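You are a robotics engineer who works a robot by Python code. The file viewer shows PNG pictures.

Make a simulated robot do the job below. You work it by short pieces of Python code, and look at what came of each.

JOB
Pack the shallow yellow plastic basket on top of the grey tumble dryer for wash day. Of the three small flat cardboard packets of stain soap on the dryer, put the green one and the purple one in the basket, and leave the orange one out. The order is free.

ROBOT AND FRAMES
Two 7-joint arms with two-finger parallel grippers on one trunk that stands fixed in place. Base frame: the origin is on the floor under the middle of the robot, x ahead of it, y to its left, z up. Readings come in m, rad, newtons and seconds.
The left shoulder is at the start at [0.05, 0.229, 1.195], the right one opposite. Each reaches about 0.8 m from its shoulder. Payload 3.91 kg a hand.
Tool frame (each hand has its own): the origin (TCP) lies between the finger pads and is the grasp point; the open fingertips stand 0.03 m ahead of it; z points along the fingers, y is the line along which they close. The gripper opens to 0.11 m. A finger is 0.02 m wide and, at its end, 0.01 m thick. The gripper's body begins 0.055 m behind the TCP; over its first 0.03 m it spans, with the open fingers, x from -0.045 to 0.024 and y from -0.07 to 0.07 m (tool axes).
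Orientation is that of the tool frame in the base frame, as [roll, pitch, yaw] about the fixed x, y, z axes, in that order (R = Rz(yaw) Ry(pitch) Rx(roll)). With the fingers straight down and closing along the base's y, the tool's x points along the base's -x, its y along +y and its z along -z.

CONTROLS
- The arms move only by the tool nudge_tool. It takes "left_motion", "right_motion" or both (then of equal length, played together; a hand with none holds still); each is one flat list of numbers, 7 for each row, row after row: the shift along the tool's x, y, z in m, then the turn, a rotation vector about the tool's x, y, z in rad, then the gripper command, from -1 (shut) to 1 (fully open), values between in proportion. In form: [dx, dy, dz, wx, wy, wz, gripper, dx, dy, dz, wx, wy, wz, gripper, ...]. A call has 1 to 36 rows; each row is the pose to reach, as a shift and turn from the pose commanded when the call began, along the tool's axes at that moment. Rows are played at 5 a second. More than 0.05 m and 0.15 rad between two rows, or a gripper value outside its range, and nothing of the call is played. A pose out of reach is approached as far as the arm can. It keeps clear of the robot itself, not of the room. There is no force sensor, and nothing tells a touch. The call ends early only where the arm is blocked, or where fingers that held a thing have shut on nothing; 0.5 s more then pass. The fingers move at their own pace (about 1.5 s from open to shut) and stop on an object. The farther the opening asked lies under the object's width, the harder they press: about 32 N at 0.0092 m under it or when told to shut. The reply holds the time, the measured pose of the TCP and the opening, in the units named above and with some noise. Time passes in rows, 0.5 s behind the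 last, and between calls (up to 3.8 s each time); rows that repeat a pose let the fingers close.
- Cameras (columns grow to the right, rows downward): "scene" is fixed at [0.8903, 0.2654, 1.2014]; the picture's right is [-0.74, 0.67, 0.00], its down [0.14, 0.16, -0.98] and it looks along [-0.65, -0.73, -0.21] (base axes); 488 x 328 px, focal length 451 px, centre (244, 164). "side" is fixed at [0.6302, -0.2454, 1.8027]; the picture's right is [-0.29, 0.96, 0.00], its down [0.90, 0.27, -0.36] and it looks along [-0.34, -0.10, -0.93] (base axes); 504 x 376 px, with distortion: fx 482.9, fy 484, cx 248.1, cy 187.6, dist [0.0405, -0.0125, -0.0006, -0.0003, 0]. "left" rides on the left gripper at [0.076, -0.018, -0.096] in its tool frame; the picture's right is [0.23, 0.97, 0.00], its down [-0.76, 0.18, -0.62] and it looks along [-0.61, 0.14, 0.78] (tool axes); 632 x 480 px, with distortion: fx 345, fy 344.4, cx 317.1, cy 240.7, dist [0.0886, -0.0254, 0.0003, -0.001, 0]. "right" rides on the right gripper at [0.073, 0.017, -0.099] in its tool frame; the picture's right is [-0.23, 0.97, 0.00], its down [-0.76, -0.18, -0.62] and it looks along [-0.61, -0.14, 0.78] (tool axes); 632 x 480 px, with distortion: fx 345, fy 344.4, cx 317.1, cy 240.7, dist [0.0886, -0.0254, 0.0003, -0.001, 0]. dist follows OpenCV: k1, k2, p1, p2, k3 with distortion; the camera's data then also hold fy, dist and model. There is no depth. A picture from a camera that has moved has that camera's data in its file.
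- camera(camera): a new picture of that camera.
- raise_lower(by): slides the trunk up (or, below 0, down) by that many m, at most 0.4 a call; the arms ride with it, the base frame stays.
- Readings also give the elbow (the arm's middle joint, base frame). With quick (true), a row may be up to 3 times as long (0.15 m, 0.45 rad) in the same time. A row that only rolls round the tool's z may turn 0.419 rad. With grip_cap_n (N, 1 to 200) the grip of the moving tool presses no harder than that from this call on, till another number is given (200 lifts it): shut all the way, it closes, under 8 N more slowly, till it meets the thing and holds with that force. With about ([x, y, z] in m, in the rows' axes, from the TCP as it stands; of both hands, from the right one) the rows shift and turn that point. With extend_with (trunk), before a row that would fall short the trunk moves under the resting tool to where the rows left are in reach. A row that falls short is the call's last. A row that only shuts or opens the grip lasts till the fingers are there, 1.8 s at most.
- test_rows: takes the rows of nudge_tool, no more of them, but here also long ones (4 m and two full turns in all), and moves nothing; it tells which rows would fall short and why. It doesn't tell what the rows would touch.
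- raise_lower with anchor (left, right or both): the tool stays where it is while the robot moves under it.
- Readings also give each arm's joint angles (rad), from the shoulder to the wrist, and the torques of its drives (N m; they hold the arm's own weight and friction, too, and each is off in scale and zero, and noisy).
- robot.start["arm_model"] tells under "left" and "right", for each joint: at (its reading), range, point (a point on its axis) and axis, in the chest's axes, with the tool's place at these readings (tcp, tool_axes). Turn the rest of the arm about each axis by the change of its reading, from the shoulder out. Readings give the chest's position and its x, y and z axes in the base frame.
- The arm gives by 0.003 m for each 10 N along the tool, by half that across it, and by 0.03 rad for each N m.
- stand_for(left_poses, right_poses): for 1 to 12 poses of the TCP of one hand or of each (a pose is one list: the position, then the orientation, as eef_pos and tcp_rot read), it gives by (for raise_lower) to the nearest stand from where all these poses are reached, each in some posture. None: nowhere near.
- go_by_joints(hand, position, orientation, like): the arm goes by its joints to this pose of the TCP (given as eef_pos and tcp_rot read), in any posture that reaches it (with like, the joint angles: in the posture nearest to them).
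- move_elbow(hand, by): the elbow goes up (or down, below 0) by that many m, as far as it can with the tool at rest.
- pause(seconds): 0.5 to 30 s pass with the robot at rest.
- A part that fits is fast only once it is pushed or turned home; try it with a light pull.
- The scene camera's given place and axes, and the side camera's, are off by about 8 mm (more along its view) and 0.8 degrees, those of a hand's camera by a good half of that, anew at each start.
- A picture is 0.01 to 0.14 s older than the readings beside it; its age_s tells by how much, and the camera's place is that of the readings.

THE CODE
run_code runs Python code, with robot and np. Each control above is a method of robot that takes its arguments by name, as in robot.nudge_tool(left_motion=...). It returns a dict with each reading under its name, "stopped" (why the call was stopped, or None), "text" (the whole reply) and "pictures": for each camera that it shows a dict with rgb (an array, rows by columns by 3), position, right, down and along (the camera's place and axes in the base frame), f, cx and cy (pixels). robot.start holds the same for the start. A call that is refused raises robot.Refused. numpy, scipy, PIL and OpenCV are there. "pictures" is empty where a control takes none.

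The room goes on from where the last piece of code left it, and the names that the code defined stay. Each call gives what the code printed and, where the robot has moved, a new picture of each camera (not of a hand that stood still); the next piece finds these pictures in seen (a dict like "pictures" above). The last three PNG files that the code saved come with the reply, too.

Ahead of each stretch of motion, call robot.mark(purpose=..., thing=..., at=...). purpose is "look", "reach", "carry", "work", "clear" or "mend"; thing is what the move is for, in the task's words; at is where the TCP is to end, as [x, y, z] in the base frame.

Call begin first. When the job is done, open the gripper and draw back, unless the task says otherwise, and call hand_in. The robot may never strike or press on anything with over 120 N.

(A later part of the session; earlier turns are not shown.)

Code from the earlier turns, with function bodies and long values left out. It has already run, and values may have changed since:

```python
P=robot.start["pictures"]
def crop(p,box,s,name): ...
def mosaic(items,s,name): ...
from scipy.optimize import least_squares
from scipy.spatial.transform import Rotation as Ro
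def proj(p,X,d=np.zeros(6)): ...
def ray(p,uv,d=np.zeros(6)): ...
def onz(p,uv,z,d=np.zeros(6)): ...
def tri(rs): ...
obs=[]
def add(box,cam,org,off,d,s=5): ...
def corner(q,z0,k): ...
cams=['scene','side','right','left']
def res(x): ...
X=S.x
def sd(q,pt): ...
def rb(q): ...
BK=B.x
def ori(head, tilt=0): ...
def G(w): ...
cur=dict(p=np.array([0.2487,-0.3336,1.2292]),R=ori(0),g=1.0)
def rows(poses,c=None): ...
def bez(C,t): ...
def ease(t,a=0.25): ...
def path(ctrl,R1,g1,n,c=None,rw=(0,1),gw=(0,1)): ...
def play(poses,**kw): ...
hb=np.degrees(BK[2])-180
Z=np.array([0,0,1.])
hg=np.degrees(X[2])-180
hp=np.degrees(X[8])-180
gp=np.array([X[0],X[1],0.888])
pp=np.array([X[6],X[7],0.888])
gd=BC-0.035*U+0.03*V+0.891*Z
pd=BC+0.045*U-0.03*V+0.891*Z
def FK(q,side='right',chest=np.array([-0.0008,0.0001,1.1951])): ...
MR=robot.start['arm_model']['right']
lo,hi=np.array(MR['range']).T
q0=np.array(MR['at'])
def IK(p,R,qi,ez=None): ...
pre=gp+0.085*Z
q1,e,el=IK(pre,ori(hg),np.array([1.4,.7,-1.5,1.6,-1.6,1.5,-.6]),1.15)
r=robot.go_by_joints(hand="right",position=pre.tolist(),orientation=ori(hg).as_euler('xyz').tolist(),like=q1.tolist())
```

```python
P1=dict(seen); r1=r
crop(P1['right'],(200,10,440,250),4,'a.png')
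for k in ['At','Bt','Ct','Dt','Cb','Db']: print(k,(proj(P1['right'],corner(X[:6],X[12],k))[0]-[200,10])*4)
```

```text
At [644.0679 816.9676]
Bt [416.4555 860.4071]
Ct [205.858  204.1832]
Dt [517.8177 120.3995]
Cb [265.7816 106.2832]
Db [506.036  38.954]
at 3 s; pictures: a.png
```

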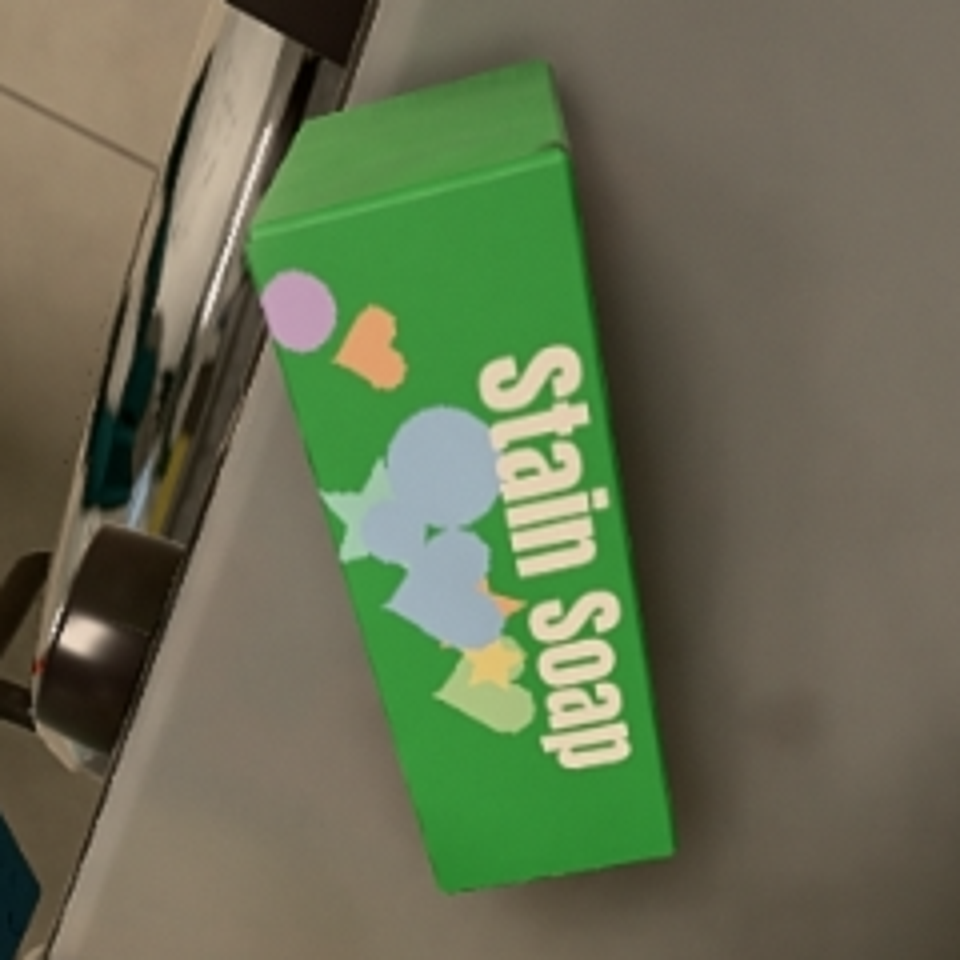

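```python
PP=dict(P); PP['right1']=P1['right']
add('g','right1',(200,10),(0,0),dict(At=(676,853),Bt=(443,895),Ct=(245,240),Dt=(569,151),Cb=(302,122),Db=(548,59)),s=4)
def axes(p): return np.array([p['right'],p['down'],p['along']]).T
def dw(p,d): return np.r_[axes(p)@d[:3],axes(p)@d[3:]]
Rt=Ro.from_euler('xyz',r1['right_tcp_rot']); pt=np.array(r1['right_eef_pos'])
tips=[((1,-1),(190,198)),((-1,-1),(210,233)),((1,1),(468,140)),((-1,1),(466,183))]
for s,uv in tips: print(uv,proj(P1['right'],pt+Rt.apply([s[0]*.01,s[1]*.055,.03])))
def res(x,ft=True):
    r=[]
    D={c:x[13+6*i:19+6*i] for i,c in enumerate(cams)}
    for b,c,k,uv in obs:
        d=dw(PP[c],D[c.rstrip('123456')])
        if c[-1].isdigit():
            j=39+6*(int(c[-1])-1); d=d+x[j:j+6]
        r+=list((proj(PP[c],corner(x[0:6] if b=='g' else x[6:12],x[12],k),d)[0]-uv)/0.6)
    for c in cams:
        s=1 if c in('scene','side') else .55
        r+=list(D[c][:3]/(np.array([.005,.005,.008])*s))+list(D[c][3:]/(0.009*s))
    for j in (39,45): r+=list(x[j:j+3]/0.0006)+list(x[j+3:j+6]/0.002)
    if ft:
        for s,uv in tips: r+=list((proj(P1['right'],pt+Rt.apply([s[0]*x[37],s[1]*.055,x[38]]),dw(P1['right'],D['right']))[0]-uv)/2.5)
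    r+=[(x[37]-.008)/.003,(x[38]-.03)/.002]
    return np.array(r)
for ft in (False,True):
    S=least_squares(res,np.r_[X[:13],np.zeros(24),.008,.03,np.zeros(12)],args=(ft,)); Y=S.x
    print(Y[:6],Y[6:12],Y[12],Y[13:37].reshape(4,6),Y[37:39],np.sqrt(np.mean(S.fun**2)))
    print(np.sqrt(np.diag(np.linalg.inv(S.jac.T@S.jac)))[:13])
```

```text
(190, 198) [[185.1745 193.6383]]
(210, 233) [[205.5687 230.1583]]
(468, 140) [[450.4351 135.9473]]
(466, 183) [[449.8354 181.5722]]
[ 0.4973 -0.2005  1.4423  0.0891  0.0342  0.0586] [ 0.5532 -0.5322  2.2457  0.0894  0.0333  0.0585] 0.8503061181203628 [[-0.0041 -0.0025  0.019  -0.0107 -0.0015 -0.0046]
 [ 0.0011  0.0001  0.005  -0.0011  0.0108 -0.0048]
 [-0.0039 -0.0024  0.0018 -0.0058 -0.0062 -0.0085]
 [ 0.0033  0.005   0.0025 -0.0058  0.0025  0.0019]] [0.008 0.03 ] 0.6460202861654171
[0.001  0.0011 0.0039 0.0006 0.0003 0.0007 0.0014 0.0015 0.0075 0.0007
 0.0007 0.0008 0.0032]
[ 0.4977 -0.2015  1.4413  0.0887  0.034   0.0584] [ 0.5534 -0.5323  2.2446  0.0892  0.0332  0.0583] 0.8497714138719094 [[-0.0052 -0.0019  0.0213 -0.0113 -0.0013 -0.0041]
 [ 0.0008  0.0007  0.0078 -0.0015  0.0104 -0.0042]
 [-0.0027 -0.0022  0.0039 -0.0053 -0.0088 -0.0081]
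 [ 0.0021  0.0044  0.0042 -0.0058  0.0017  0.0022]] [0.0093 0.0289] 0.6489360446570588
[0.0007 0.0008 0.0036 0.0005 0.0003 0.0007 0.0014 0.0014 0.0074 0.0007
 0.0007 0.0008 0.0023]
at 3 s; pictures: none, as the robot has not moved
```

```python
gp=np.array([0.4976,-0.201,0.893]); hg=np.degrees(Y[2])-180
robot.mark(purpose="reach",thing="green packet of stain soap",at=gp.tolist())
A=path([gp],ori(hg),G(0.06),6)+[(gp,ori(hg),-1.0)]
r=play(A,grip_cap_n=18)
```

```text
time_s: 7.0
left_eef_pos: [0.4131, -0.0569, 1.1708]
left_tcp_rot: [3.141, 0.0, -3.142]
left_grip_width: 0.1099
left_joint angles: [1.862, 0.059, -1.395, 1.412, 1.834, -1.801, 1.408]
left_joint torques: [12.1, 1.83, 6.92, -1.53, -0.24, 0.08, -0.16]
left_elbow: [0.3469, 0.2275, 1.2897]
right_eef_pos: [0.4971, -0.2015, 0.893]
right_tcp_rot: [3.141, -0.002, 1.439]
right_grip_width: 0.035
right_joint angles: [1.23, 0.702, -1.435, 1.56, -1.827, 1.48, -0.586]
right_joint torques: [13.37, 0.47, 6.31, 1.19, 0.01, -0.11, 0.09]
right_elbow: [0.2824, -0.4159, 1.116]
right joints allow a turn about the tool's z of: [3.665, -2.443]
trunk travel left (down, up): [-0.415, 0.088]
chest position: [-0.0008, 0.0001, 1.1953]
chest axes: [[1.0, 0.0, 0.0], [0.0, 1.0, 0.0], [0.0, 0.0, 1.0]]
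stopped None cmd [ 0.4976 -0.201   0.893 ] rot err [ 0.0019 -0.0008 -0.0023]
at 7 s; pictures: scene, right, side
```

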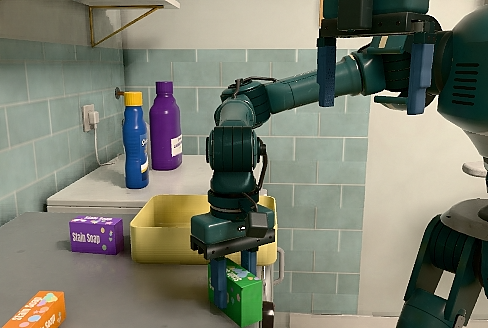

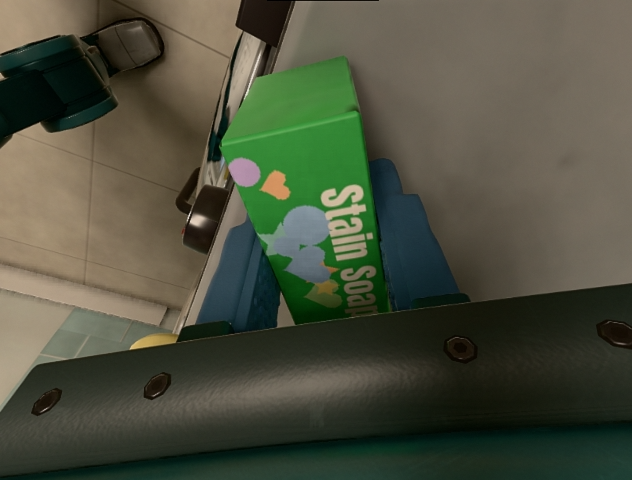

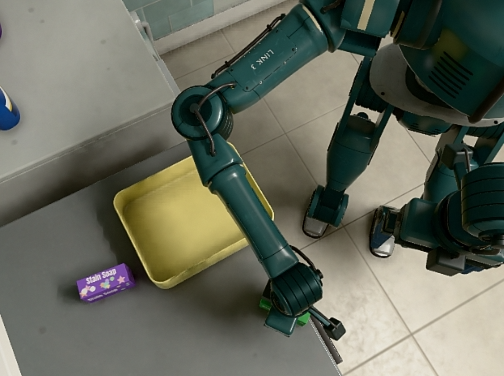

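```python
DC={c:dw(P[c],Y[13+6*i:19+6*i]) for i,c in enumerate(cams)}
B=least_squares(rb,BK); BK=B.x; print(BK,np.abs(B.fun).max())
hb=np.degrees(BK[2])-180; U=np.array([np.cos(np.radians(hb)),np.sin(np.radians(hb)),0]); V=np.array([-U[1],U[0],0]); BC=np.array([BK[0],BK[1],0])
gd=BC-0.03*U+0.03*V+0.896*Z
C1=path([gp+.13*Z,gp+.15*Z+.25*(gd-gp),gd+.15*Z,gd+.14*Z,gd],ori(hb),-1.0,17,rw=(.12,.75))
def clear(poses,rel):
    for p,R,g in poses:
        pts=p+R.apply(rel)
        print(p,round(min(np.hypot(sd(BK,a),max(a[2]-BK[6],0)) for a in pts),3))
rel=np.array([[a,b,.043] for a in np.linspace(-.045,.045,19) for b in (-.025,0,.025)])
clear(C1,rel); print(robot.test_rows(right_motion=rows(C1))['text'])
```

```text
[ 0.3776 -0.4177  2.3778  0.2571  0.1979  0.0244  0.9202] 0.002597768303492634
[ 0.4976 -0.201   0.8967] 0.089
[ 0.4974 -0.2013  0.9078] 0.089
[ 0.4966 -0.2025  0.9263] 0.088
[ 0.4938 -0.2065  0.9518] 0.084
[ 0.4866 -0.2169  0.9804] 0.075
[ 0.4745 -0.2343  1.0035] 0.067
[ 0.4589 -0.2568  1.0191] 0.063
[ 0.4417 -0.2816  1.0279] 0.065
[ 0.4238 -0.3074  1.0308] 0.068
[ 0.406  -0.3331  1.027 ] 0.064
[ 0.3901 -0.3559  1.0126] 0.052
[ 0.3808 -0.3694  0.9861] 0.043
[ 0.3775 -0.3741  0.9554] 0.042
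[ 0.3768 -0.3751  0.9294] 0.044
[ 0.3767 -0.3753  0.9108] 0.044
[ 0.3767 -0.3753  0.8997] 0.044
[ 0.3767 -0.3753  0.896 ] 0.044
every row is in reach
at 7 s; pictures: scene, side
```

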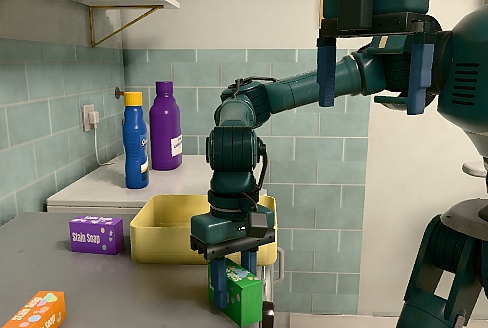

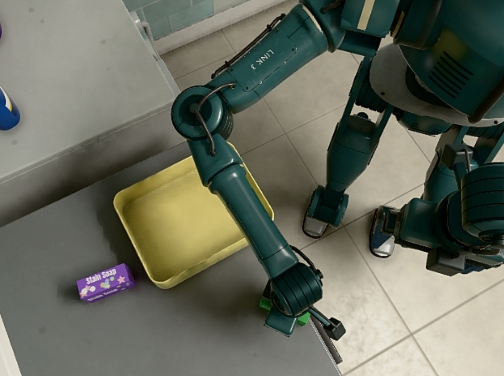

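```python
C1=path([gp+.11*Z,gp+.13*Z+.25*(gd-gp),gd+.14*Z,gd+.13*Z,gd],ori(hb),-1.0,16,rw=(.15,.78))
robot.mark(purpose="carry",thing="green packet of stain soap",at=gd.tolist())
Pg=seen.get('right')
r=play(C1)
```

```text
time_s: 10.5
left_eef_pos: [0.4131, -0.0569, 1.1709]
left_tcp_rot: [3.141, 0.0, -3.142]
left_grip_width: 0.1099
left_joint angles: [1.862, 0.059, -1.395, 1.412, 1.834, -1.801, 1.408]
left_joint torques: [11.95, 1.76, 6.8, -1.6, -0.22, 0.11, -0.14]
left_elbow: [0.3469, 0.2275, 1.2897]
right_eef_pos: [0.3769, -0.374, 0.8978]
right_tcp_rot: [-3.137, -0.002, 2.376]
right_grip_width: 0.035
right_joint angles: [1.112, 1.351, -1.412, 1.953, -1.773, 1.346, -1.758]
right_joint torques: [7.03, 3.05, 6.04, 0.5, 0.17, -0.19, 0.05]
right_elbow: [0.1289, -0.5265, 1.1614]
right joints allow a turn about the tool's z of: [4.712, -1.222]
trunk travel left (down, up): [-0.415, 0.088]
chest position: [-0.0009, 0.0001, 1.1954]
chest axes: [[1.0, 0.0, 0.0001], [0.0, 1.0, 0.0], [-0.0001, 0.0, 1.0]]
stopped None cmd [ 0.3767 -0.3753  0.896 ] rot err [-0.0019  0.0046 -0.0018]
at 10 s; pictures: scene, right, side
```

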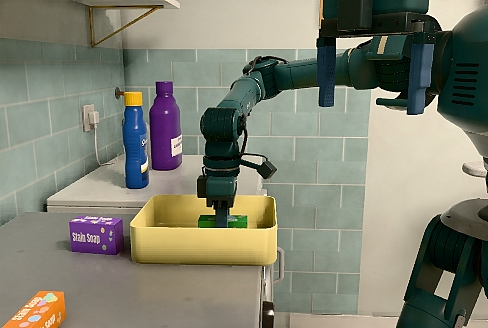

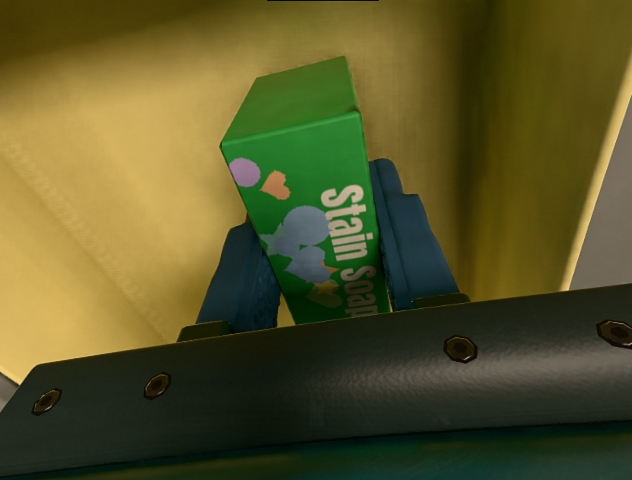

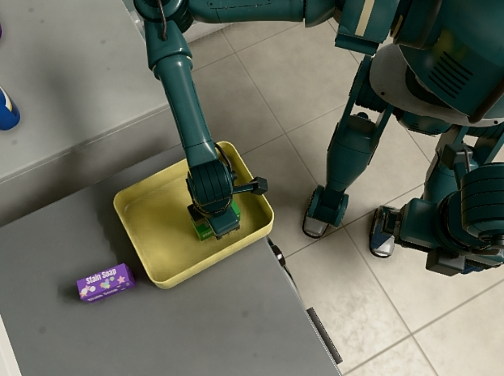

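```python
pp=np.array([Y[6],Y[7],0.893]); hp=np.degrees(Y[8])-180
pd=BC+0.045*U-0.03*V+0.896*Z
for tl in (0,10):
    T=[(gd+.1*Z,ori(hb),.2),(pp+.085*Z,ori(hp,tl),.5),(pp,ori(hp,tl),.5),(pp+.11*Z,ori(hp,tl),.5),(pd+.11*Z,ori(hb,tl),.5),(pd,ori(hb,tl),.5)]
    print(tl,robot.test_rows(right_motion=rows(T))['text'])
c2=dict(cur,g=G(0.06))
A2=path([gd+.1*Z,gd+.12*Z,pp+.13*Z-.04*U,pp+.085*Z],ori(hp,10),G(0.075),13,c=c2,rw=(.3,1),gw=(.45,.9))
clear(A2,np.array([[a,b,.03] for a in (-.01,.01) for b in (-.05,-.03,.03,.05)]))
```

```text
0 every row is in reach
10 every row is in reach
[ 0.3767 -0.3753  0.901 ] 0.019
[ 0.3768 -0.3754  0.9162] 0.019
[ 0.3779 -0.3764  0.9413] 0.019
[ 0.3853 -0.3828  0.972 ] 0.029
[ 0.4035 -0.3988  0.9934] 0.046
[ 0.4268 -0.4193  1.0035] 0.055
[ 0.4512 -0.4408  1.0074] 0.058
[ 0.4758 -0.4625  1.0076] 0.058
[ 0.5002 -0.4842  1.0046] 0.053
[ 0.5239 -0.5054  0.9983] 0.054
[ 0.5414 -0.5212  0.9896] 0.063
[ 0.5508 -0.5298  0.9815] 0.07
[ 0.5534 -0.5323  0.978 ] 0.072
at 10 s; pictures: scene, side
```

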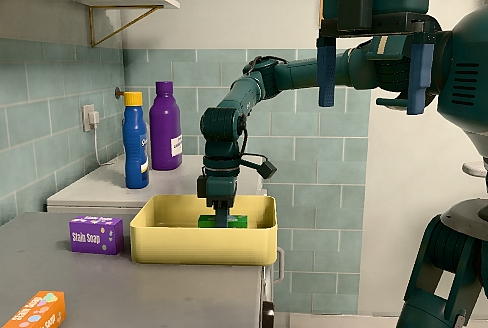

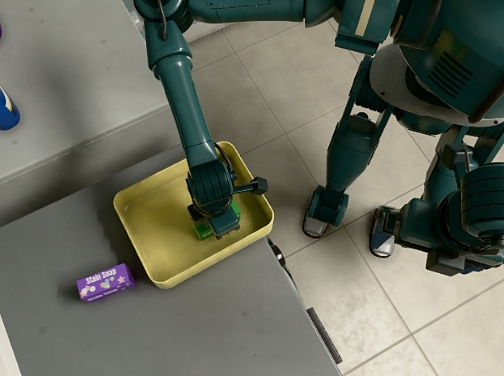

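```python
TL=8
robot.mark(purpose="clear",thing="green packet of stain soap",at=gd.tolist())
r=play([(gd,ori(hb),G(0.056))])
assert r['right_grip_width']>0.048
robot.mark(purpose="reach",thing="purple packet of stain soap",at=pp.tolist())
A2=path([gd+.1*Z,gd+.11*Z,pp+.12*Z-.04*U,pp+.08*Z],ori(hp,TL),G(0.075),13,rw=(.3,1),gw=(.45,.8))
r=play(A2); r2=r; P2=r['pictures']
```

```text
time_s: 11.2
left_eef_pos: [0.4131, -0.0569, 1.1708]
left_tcp_rot: [3.141, 0.0, -3.142]
left_grip_width: 0.1099
left_joint angles: [1.861, 0.059, -1.395, 1.412, 1.834, -1.801, 1.408]
left_joint torques: [12.12, 1.86, 6.84, -1.57, -0.22, 0.09, -0.15]
left_elbow: [0.3469, 0.2275, 1.2897]
right_eef_pos: [0.3774, -0.3744, 0.8955]
right_tcp_rot: [-3.137, -0.002, 2.376]
right_grip_width: 0.0558
right_joint angles: [1.11, 1.349, -1.414, 1.953, -1.773, 1.342, -1.758]
right_joint torques: [7.46, 2.7, 6.02, 0.72, 0.07, -0.09, 0.09]
right_elbow: [0.1286, -0.5285, 1.1626]
right joints allow a turn about the tool's z of: [4.712, -1.222]
trunk travel left (down, up): [-0.415, 0.088]
chest position: [-0.0008, 0.0001, 1.1953]
chest axes: [[1.0, 0.0, 0.0], [0.0, 1.0, 0.0], [0.0, 0.0, 1.0]]
stopped None cmd [ 0.3767 -0.3753  0.896 ] rot err [-0.0019  0.0046 -0.0018]
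time_s: 14.2
left_eef_pos: [0.4131, -0.0568, 1.1708]
left_tcp_rot: [3.141, 0.0, -3.142]
left_grip_width: 0.1099
left_joint angles: [1.861, 0.059, -1.395, 1.412, 1.834, -1.801, 1.408]
left_joint torques: [11.79, 1.55, 7.06, -1.67, -0.22, 0.1, -0.14]
left_elbow: [0.3469, 0.2275, 1.2897]
right_eef_pos: [0.5543, -0.5341, 0.9738]
right_tcp_rot: [3.139, 0.142, 2.242]
right_grip_width: 0.076
right_joint angles: [1.382, 0.974, -1.335, 0.925, -1.806, 1.475, -2.297]
right_joint torques: [12.5, 1.17, 5.13, 0.62, -0.08, -0.3, 0.09]
right_elbow: [0.2374, -0.4735, 1.1662]
right joints allow a turn about the tool's z of: [5.236, -0.698]
trunk travel left (down, up): [-0.415, 0.088]
chest position: [-0.0008, 0.0001, 1.1953]
chest axes: [[1.0, 0.0, 0.0], [0.0, 1.0, 0.0], [0.0, 0.0, 1.0]]
stopped None cmd [ 0.5534 -0.5323  0.973 ] rot err [-0.0003 -0.0035 -0.0022]
at 14 s; pictures: scene, right, side
```

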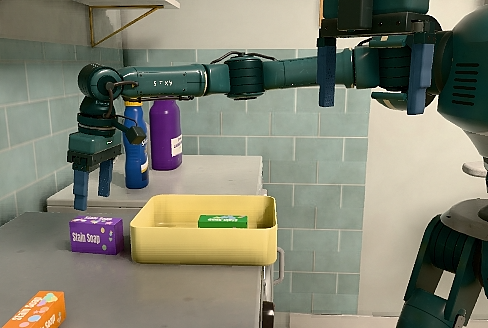

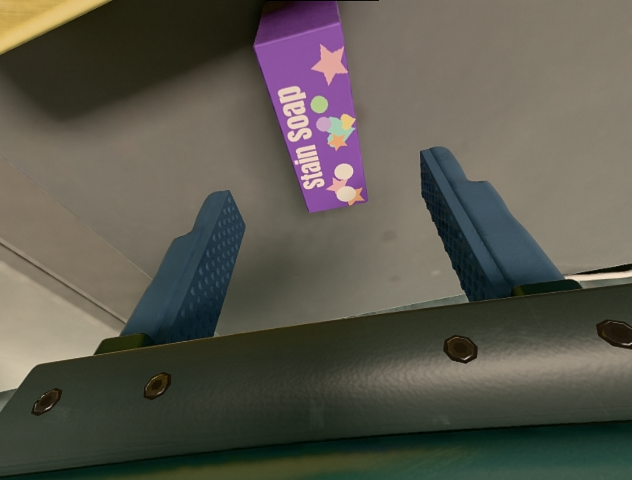

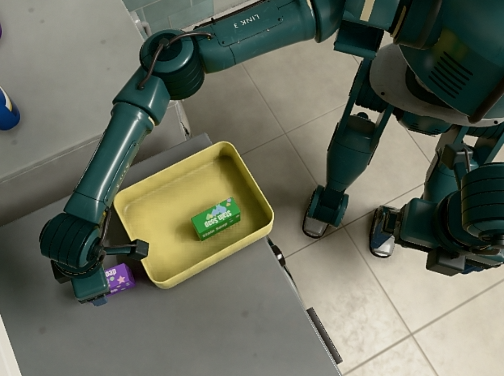

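```python
PP['right2']=seen['right']
add('p','right2',(0,0),(0,0),dict(At=(368.5,201),Bt=(309.5,213),Ct=(253.5,45),Dt=(341,21.5)),s=1)
S=least_squares(res,Y); Y2=S.x
print(Y2[:6],Y2[6:12],Y2[12],np.sqrt(np.mean(S.fun**2)),Y2[39:])
d=dw(PP['right2'],Y2[25:31]); cs=np.array([onz(PP['right2'],uv,Y2[12]+Y2[11],d) for b,c,k,uv in obs if c=='right2']); print(cs,cs.mean(0))
print(PP['right2']['position'],P2['right']['position'] if P2 else None)
```

```text
[ 0.498  -0.2015  1.4414  0.0888  0.0341  0.0583] [ 0.5538 -0.5328  2.2422  0.0892  0.0341  0.0584] 0.8500544728335269 0.6573721693465987 [ 0.0001  0.0001 -0.     -0.0006 -0.0001  0.001  -0.0001  0.0002 -0.0002
  0.0005  0.0001  0.0003]
[[ 0.595  -0.5573  0.9085]
 [ 0.5684 -0.5792  0.9085]
 [ 0.5127 -0.5089  0.9085]
 [ 0.5397 -0.4877  0.9085]] [ 0.5539 -0.5333  0.9085]
[ 0.5131 -0.4549  1.0621] None
at 14 s; pictures: none, as the robot has not moved
```

```python
pp=np.array([0.5535,-0.5325,0.893]); hp=np.degrees(Y2[8])-180
robot.mark(purpose="reach",thing="purple packet of stain soap",at=pp.tolist())
r=play(path([pp],ori(hp,TL),G(0.058),6)+[(pp,ori(hp,TL),-1.0)],grip_cap_n=18)
pd=BC+0.04*U-0.032*V+0.896*Z
C2=path([pp+.13*Z,pp+.14*Z+.1*(pd-pp),pd+.14*Z,pd+.13*Z,pd],ori(hb,TL),-1.0,16,rw=(.15,.78))
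for p,R,g in C2:
    pts=p+(R*ori(0,TL).inv()*ori(0)).apply(rel)
    print(p,round(min(np.hypot(sd(BK,a),max(a[2]-BK[6],0)) for a in pts),3))
```

```text
time_s: 17.0
left_eef_pos: [0.4131, -0.0569, 1.1708]
left_tcp_rot: [3.141, 0.0, -3.142]
left_grip_width: 0.1099
left_joint angles: [1.861, 0.059, -1.395, 1.412, 1.834, -1.801, 1.408]
left_joint torques: [12.1, 1.75, 6.92, -1.6, -0.21, 0.09, -0.15]
left_elbow: [0.3469, 0.2275, 1.2897]
right_eef_pos: [0.5531, -0.5323, 0.8927]
right_tcp_rot: [3.14, 0.142, 2.244]
right_grip_width: 0.0348
right_joint angles: [1.239, 0.92, -1.347, 0.836, -1.794, 1.307, -2.316]
right_joint torques: [13.01, 2.45, 4.83, 0.22, 0.05, -0.24, 0.08]
right_elbow: [0.2444, -0.4631, 1.1358]
right joints allow a turn about the tool's z of: [5.236, -0.698]
trunk travel left (down, up): [-0.415, 0.088]
chest position: [-0.0008, 0.0001, 1.1953]
chest axes: [[1.0, 0.0, 0.0], [0.0, 1.0, 0.0001], [0.0, -0.0001, 1.0]]
stopped None cmd [ 0.5535 -0.5325  0.893 ] rot err [-0.0009 -0.0027  0.002 ]
[ 0.5535 -0.5325  0.8968] 0.03
[ 0.5534 -0.5325  0.9083] 0.03
[ 0.5527 -0.5322  0.9274] 0.029
[ 0.5497 -0.5311  0.954 ] 0.026
[ 0.5404 -0.5275  0.9828] 0.026
[ 0.5214 -0.5203  1.0053] 0.042
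[ 0.4954 -0.5105  1.018 ] 0.055
[ 0.4672 -0.4998  1.0226] 0.059
[ 0.4387 -0.489   1.0205] 0.057
[ 0.4121 -0.479   1.0096] 0.049
[ 0.3937 -0.472   0.9867] 0.041
[ 0.3864 -0.4692  0.9572] 0.042
[ 0.3846 -0.4686  0.9304] 0.042
[ 0.3844 -0.4685  0.9113] 0.042
[ 0.3844 -0.4685  0.8998] 0.042
[ 0.3844 -0.4685  0.896 ] 0.042
at 17 s; pictures: scene, right, side
```

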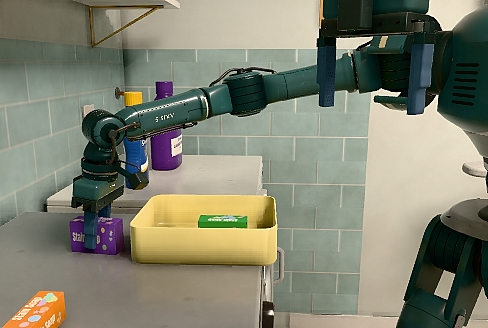

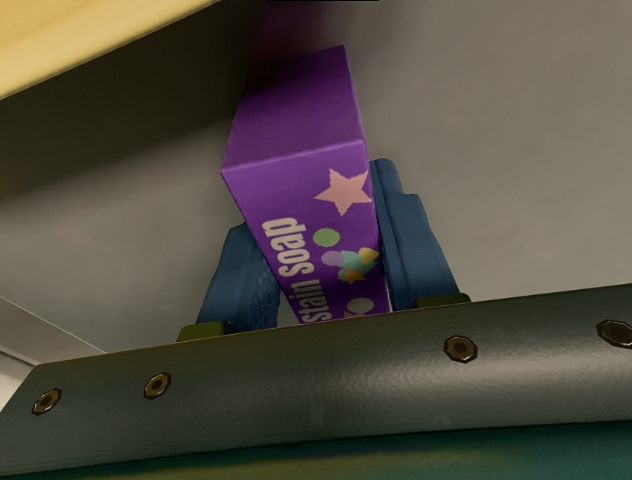

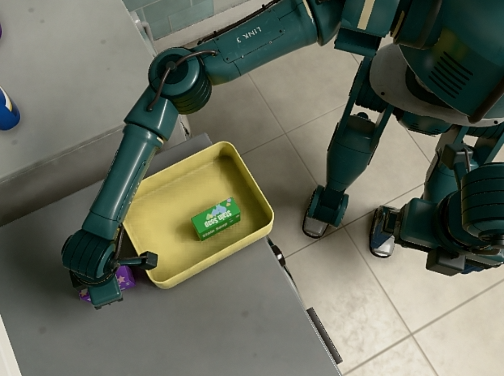

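```python
pd[2]=0.8965
C2=path([pp+.14*Z,pp+.14*Z+.05*(pd-pp),pd+.14*Z,pd+.12*Z,pd],ori(hb,TL),-1.0,16,rw=(.2,.78))
t=robot.test_rows(right_motion=rows(C2))['text']; print(t); assert 'every row' in t
robot.mark(purpose="carry",thing="purple packet of stain soap",at=pd.tolist())
r=play(C2)
```

```text
every row is in reach
time_s: 19.0
left_eef_pos: [0.413, -0.0569, 1.1708]
left_tcp_rot: [3.141, 0.0, -3.142]
left_grip_width: 0.1099
left_joint angles: [1.861, 0.059, -1.395, 1.41, 1.834, -1.801, 1.408]
left_joint torques: [12.36, 2.01, 7.03, -1.48, -0.23, 0.09, -0.13]
left_elbow: [0.3469, 0.2275, 1.2897]
right_eef_pos: [0.5065, -0.5147, 1.0149]
right_tcp_rot: [3.138, 0.137, 2.287]
right_grip_width: 0.0151
right_joint angles: [1.407, 1.157, -1.302, 1.267, -1.78, 1.581, -2.197]
right_joint torques: [11.18, 1.42, 6.26, 0.46, -0.08, -0.28, 0.11]
right_elbow: [0.1906, -0.5051, 1.1773]
right joints allow a turn about the tool's z of: [5.236, -0.698]
trunk travel left (down, up): [-0.415, 0.088]
chest position: [-0.0009, 0.0001, 1.1953]
chest axes: [[1.0, -0.0001, 0.0001], [0.0001, 1.0, 0.0], [-0.0001, 0.0, 1.0]]
stopped in row 7 (right hand): the held thing left the tool; the commanded pose is now the measured one
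stopped stopped in row 7 (right hand): the held thing left the tool; the commanded pose is now the measured one cmd [ 0.3844 -0.4685  0.8965] rot err [ 0.0044 -0.0008 -0.0903]
at 19 s; pictures: scene, right, side
```

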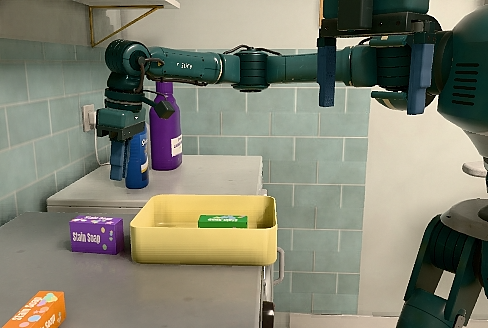

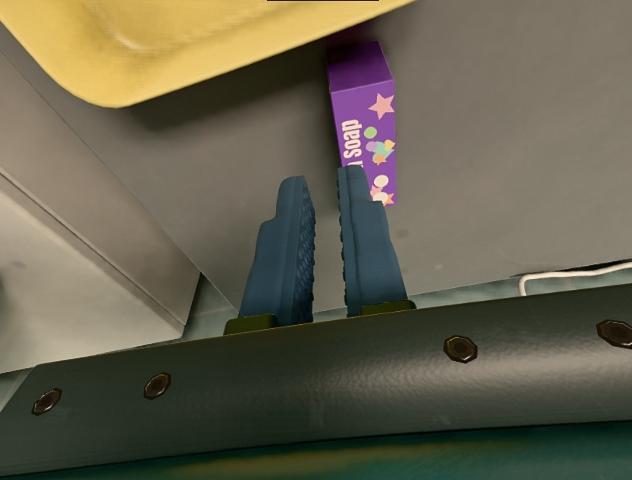

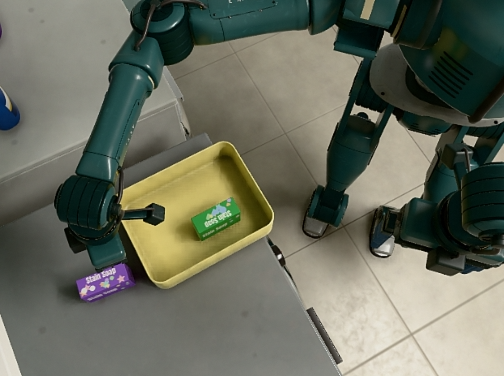

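```python
r3=r; P3=dict(seen)
mosaic([(P['scene'],(40,190)),(P['side'],(50,240)),(P3['scene'],(40,190)),(P3['side'],(50,240))],5,'b.png')
crop(P3['right'],(260,10,480,230),4,'a.png')
d=dw(P3['right'],Y2[25:31])
for k in ['At','Bt','Ct','Dt','Cb','Db']: print(k,(proj(P3['right'],corner(Y2[6:12],Y2[12],k),d)[0]-[260,10])*4)
print(P3['right']['position'],P3['right']['age_s'])
rr=robot.camera(camera='right'); print(rr['text'])
```

```text
At [549.7102 779.5816]
Bt [361.8381 808.0685]
Ct [290.0613 328.9664]
Dt [544.139  277.0408]
Cb [272.3145 169.3604]
Db [482.5014 123.11  ]
[ 0.4645 -0.4389  1.1027] 0.09
taken
at 19 s; pictures: b.png, a.png
```

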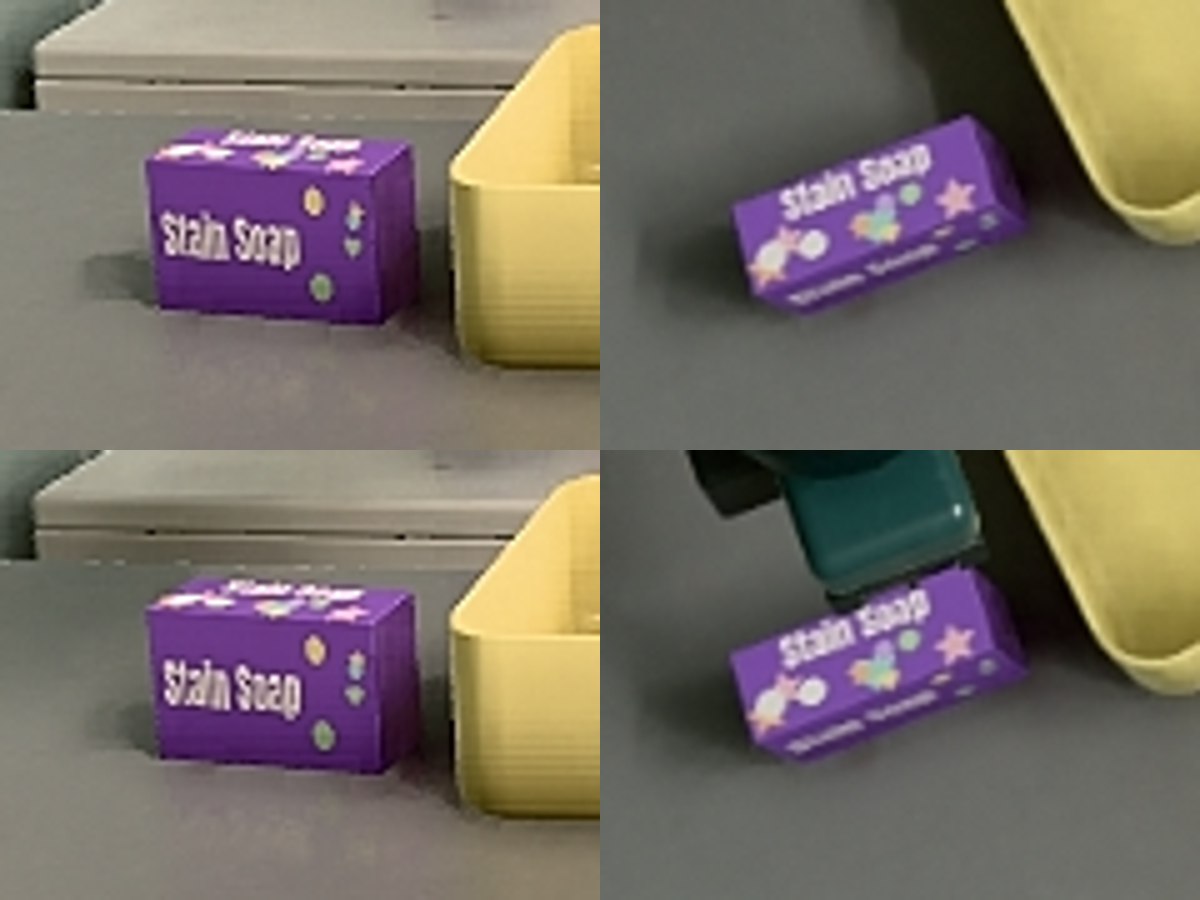

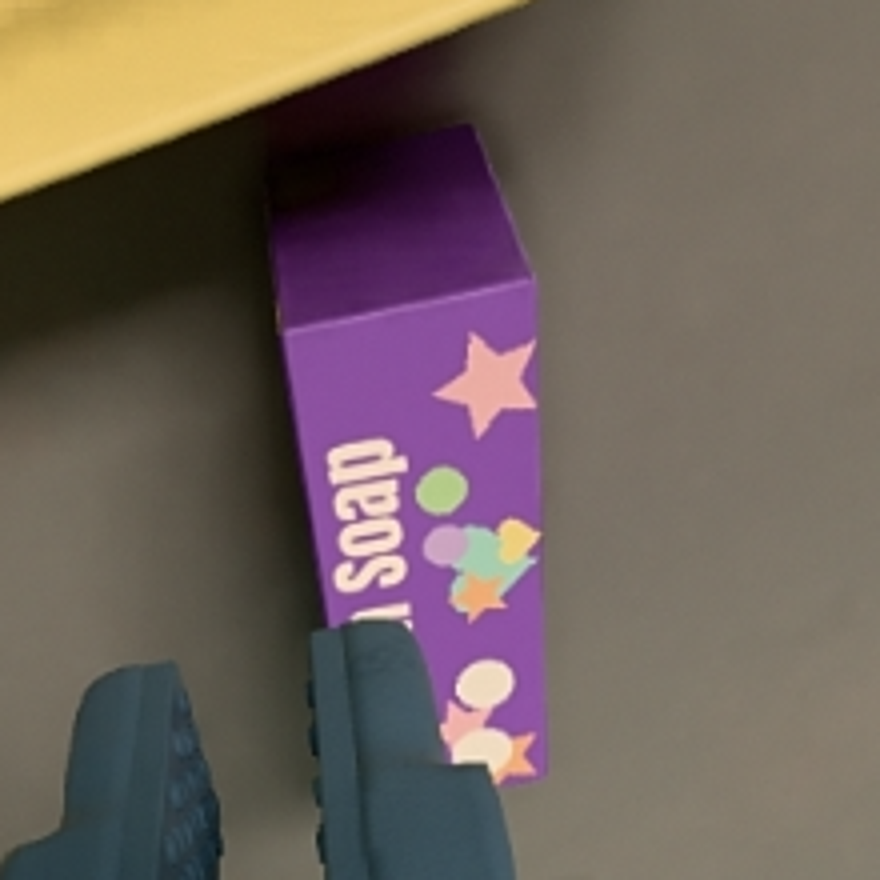

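```python
cur.update(p=np.array(r3['right_eef_pos']),R=Ro.from_euler('xyz',r3['right_tcp_rot']),g=G(0.066))
pp=np.array([0.5532,-0.5330,0.888])
robot.mark(purpose="mend",thing="purple packet of stain soap",at=pp.tolist())
M=path([pp+.115*Z,pp+.09*Z,pp],ori(hp,TL),G(0.066),13,rw=(0,.6))
for p,R,g in M: print(p)
r=play(M+[(pp,ori(hp,TL),-1.0)]*2,grip_cap_n=32)
```

```text
[ 0.5087 -0.5155  1.0143]
[ 0.5151 -0.5181  1.0124]
[ 0.5255 -0.5221  1.008 ]
[ 0.5372 -0.5267  0.9992]
[ 0.5453 -0.5299  0.9864]
[ 0.5496 -0.5316  0.9715]
[ 0.5517 -0.5324  0.9561]
[ 0.5526 -0.5328  0.9406]
[ 0.553  -0.5329  0.925 ]
[ 0.5532 -0.533   0.9096]
[ 0.5532 -0.533   0.8976]
[ 0.5532 -0.533   0.8904]
[ 0.5532 -0.533   0.888 ]
time_s: 23.5
left_eef_pos: [0.4131, -0.0569, 1.1708]
left_tcp_rot: [3.141, 0.0, -3.142]
left_grip_width: 0.1099
left_joint angles: [1.861, 0.059, -1.395, 1.412, 1.834, -1.801, 1.408]
left_joint torques: [12.03, 1.82, 6.93, -1.65, -0.22, 0.08, -0.15]
left_elbow: [0.3469, 0.2275, 1.2897]
right_eef_pos: [0.5543, -0.5339, 0.8885]
right_tcp_rot: [3.14, 0.136, 2.246]
right_grip_width: 0.0348
right_joint angles: [1.227, 0.895, -1.332, 0.791, -1.798, 1.302, -2.344]
right_joint torques: [13.23, 2.36, 4.56, 0.31, 0.03, -0.26, 0.06]
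right_elbow: [0.251, -0.4579, 1.1303]
right joints allow a turn about the tool's z of: [5.411, -0.698]
trunk travel left (down, up): [-0.415, 0.088]
chest position: [-0.0008, 0.0001, 1.1953]
chest axes: [[1.0, 0.0, 0.0], [0.0, 1.0, 0.0], [0.0, 0.0, 1.0]]
stopped None cmd [ 0.5532 -0.533   0.888 ] rot err [0.0038 0.001  0.004 ]
at 24 s; pictures: scene, right, side
```

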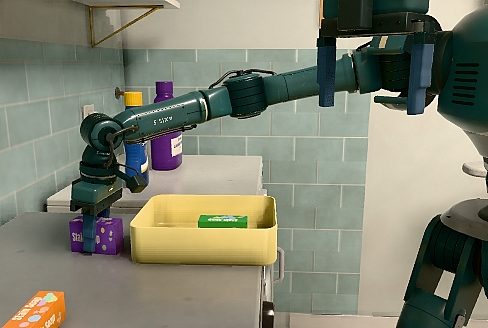

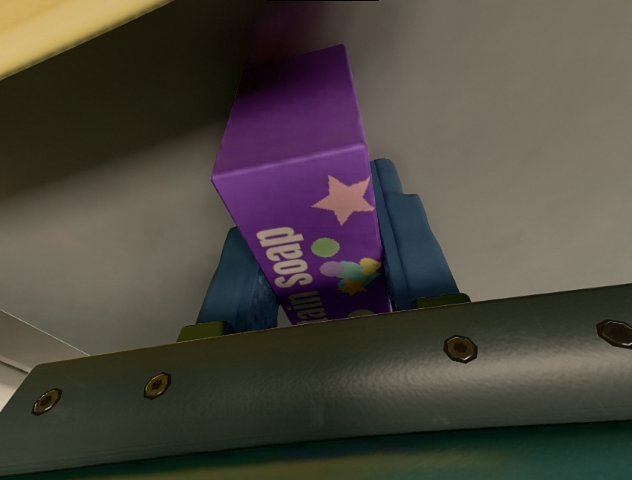

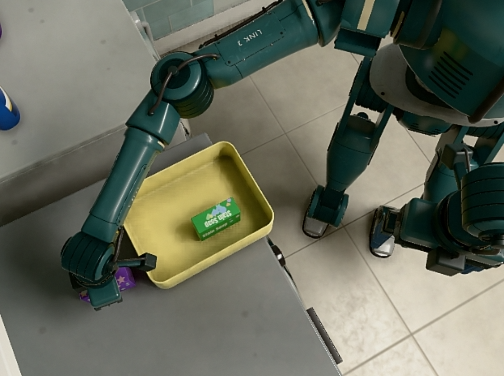

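```python
P4=dict(seen)
robot.mark(purpose="mend",thing="purple packet of stain soap",at=(pp+.015*Z).tolist())
r=play(path([pp+.015*Z],ori(hp,TL),-1.0,3))
```

```text
time_s: 24.6
left_eef_pos: [0.4132, -0.057, 1.1708]
left_tcp_rot: [3.141, 0.0, -3.142]
left_grip_width: 0.1099
left_joint angles: [1.861, 0.059, -1.395, 1.41, 1.834, -1.801, 1.408]
left_joint torques: [12.12, 1.94, 6.85, -1.46, -0.24, 0.09, -0.12]
left_elbow: [0.3469, 0.2275, 1.2897]
right_eef_pos: [0.5543, -0.5346, 0.9014]
right_tcp_rot: [3.14, 0.136, 2.246]
right_grip_width: 0.0348
right_joint angles: [1.25, 0.918, -1.328, 0.827, -1.801, 1.333, -2.332]
right_joint torques: [14.24, 2.6, 5.08, 0.38, -0.02, -0.15, 0.08]
right_elbow: [0.241, -0.4626, 1.1346]
right joints allow a turn about the tool's z of: [5.411, -0.698]
trunk travel left (down, up): [-0.415, 0.088]
chest position: [-0.0007, 0.0, 1.1953]
chest axes: [[1.0, 0.0, -0.0001], [0.0, 1.0, 0.0001], [0.0001, -0.0001, 1.0]]
stopped None cmd [ 0.5532 -0.533   0.903 ] rot err [0.0038 0.001  0.004 ]
at 25 s; pictures: scene, right, side
```

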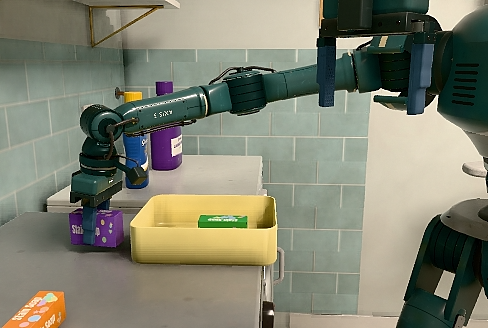

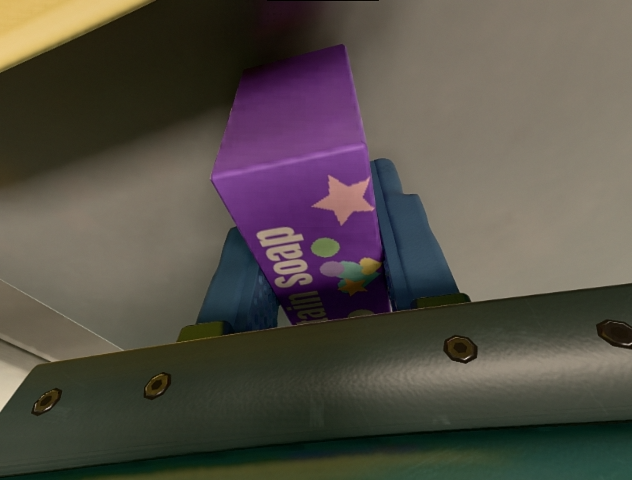

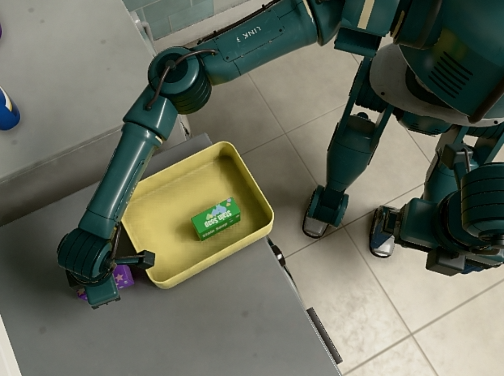

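```python
pd[2]=0.892
C2=path([pp+.135*Z,pp+.135*Z+.05*(pd-pp),pd+.13*Z,pd+.11*Z,pd],ori(hb,TL),-1.0,20,rw=(.2,.78))
robot.mark(purpose="carry",thing="purple packet of stain soap",at=pd.tolist())
r=play(C2)
```

```text
time_s: 28.8
left_eef_pos: [0.4132, -0.0569, 1.1708]
left_tcp_rot: [3.141, 0.0, -3.142]
left_grip_width: 0.1099
left_joint angles: [1.861, 0.059, -1.395, 1.412, 1.834, -1.801, 1.408]
left_joint torques: [11.95, 1.8, 6.92, -1.54, -0.22, 0.09, -0.14]
left_elbow: [0.3469, 0.2275, 1.2897]
right_eef_pos: [0.3842, -0.471, 0.8908]
right_tcp_rot: [-3.141, 0.138, 2.379]
right_grip_width: 0.0348
right_joint angles: [1.077, 1.482, -1.415, 1.829, -1.84, 1.199, -1.967]
right_joint torques: [6.46, 3.85, 6.56, -0.14, -0.12, -0.27, 0.05]
right_elbow: [0.0928, -0.5361, 1.1771]
right joints allow a turn about the tool's z of: [4.887, -1.047]
trunk travel left (down, up): [-0.415, 0.088]
chest position: [-0.0007, 0.0, 1.1953]
chest axes: [[1.0, 0.0, -0.0001], [0.0, 1.0, 0.0001], [0.0001, -0.0001, 1.0]]
stopped None cmd [ 0.3844 -0.4685  0.892 ] rot err [0.0007 0.0016 0.0012]
at 29 s; pictures: scene, right, side
```

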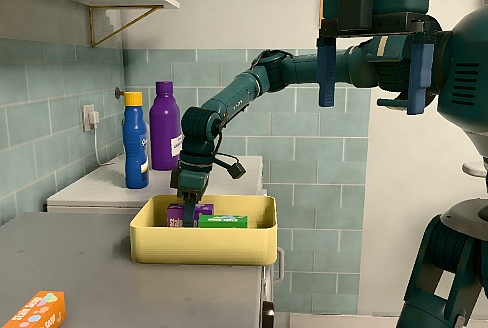

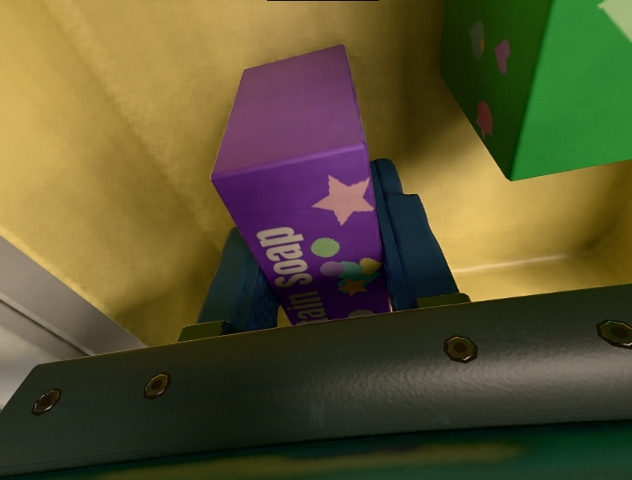

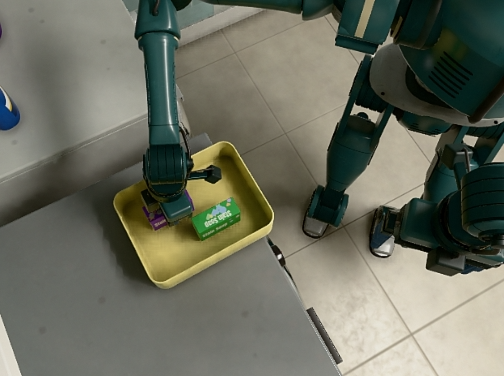

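```python
end=pd+.17*Z
robot.mark(purpose="clear",thing="purple packet of stain soap",at=end.tolist())
c2=dict(cur,g=G(0.056))
r=play([(pd,ori(hb,TL),G(0.056))]+path([end],ori(hb,TL),1.0,9,c=c2,gw=(.5,1)))
```

```text
time_s: 31.7
left_eef_pos: [0.4132, -0.0569, 1.1708]
left_tcp_rot: [3.141, 0.0, -3.142]
left_grip_width: 0.1099
left_joint angles: [1.861, 0.059, -1.395, 1.412, 1.833, -1.801, 1.408]
left_joint torques: [11.96, 2.15, 6.92, -1.53, -0.23, 0.08, -0.15]
left_elbow: [0.3469, 0.2275, 1.2897]
right_eef_pos: [0.3864, -0.4707, 1.063]
right_tcp_rot: [-3.139, 0.141, 2.381]
right_grip_width: 0.1101
right_joint angles: [1.311, 1.52, -1.121, 1.883, -1.653, 1.696, -2.035]
right_joint torques: [6.61, 1.98, 6.5, -0.3, 0.0, -0.1, 0.11]
right_elbow: [0.084, -0.5359, 1.1917]
right joints allow a turn about the tool's z of: [4.887, -0.873]
trunk travel left (down, up): [-0.415, 0.088]
chest position: [-0.0007, 0.0001, 1.1953]
chest axes: [[1.0, 0.0, -0.0001], [0.0, 1.0, 0.0], [0.0001, 0.0, 1.0]]
stopped None cmd [ 0.3844 -0.4685  1.062 ] rot err [-0.0028  0.0008  0.0029]
at 32 s; pictures: scene, right, side
```

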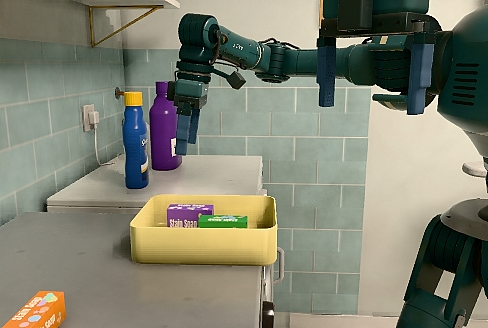

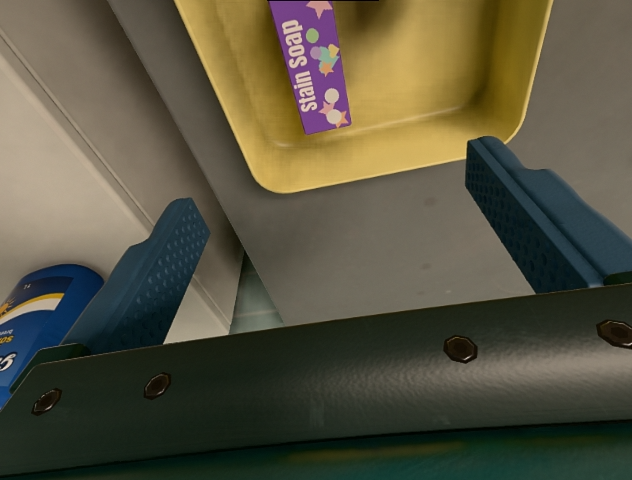

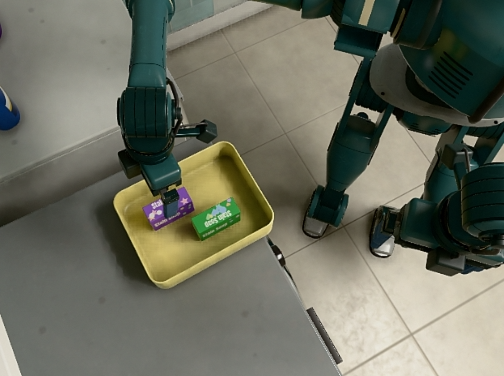

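Request:
hand_in()

```text
Handed in.
```

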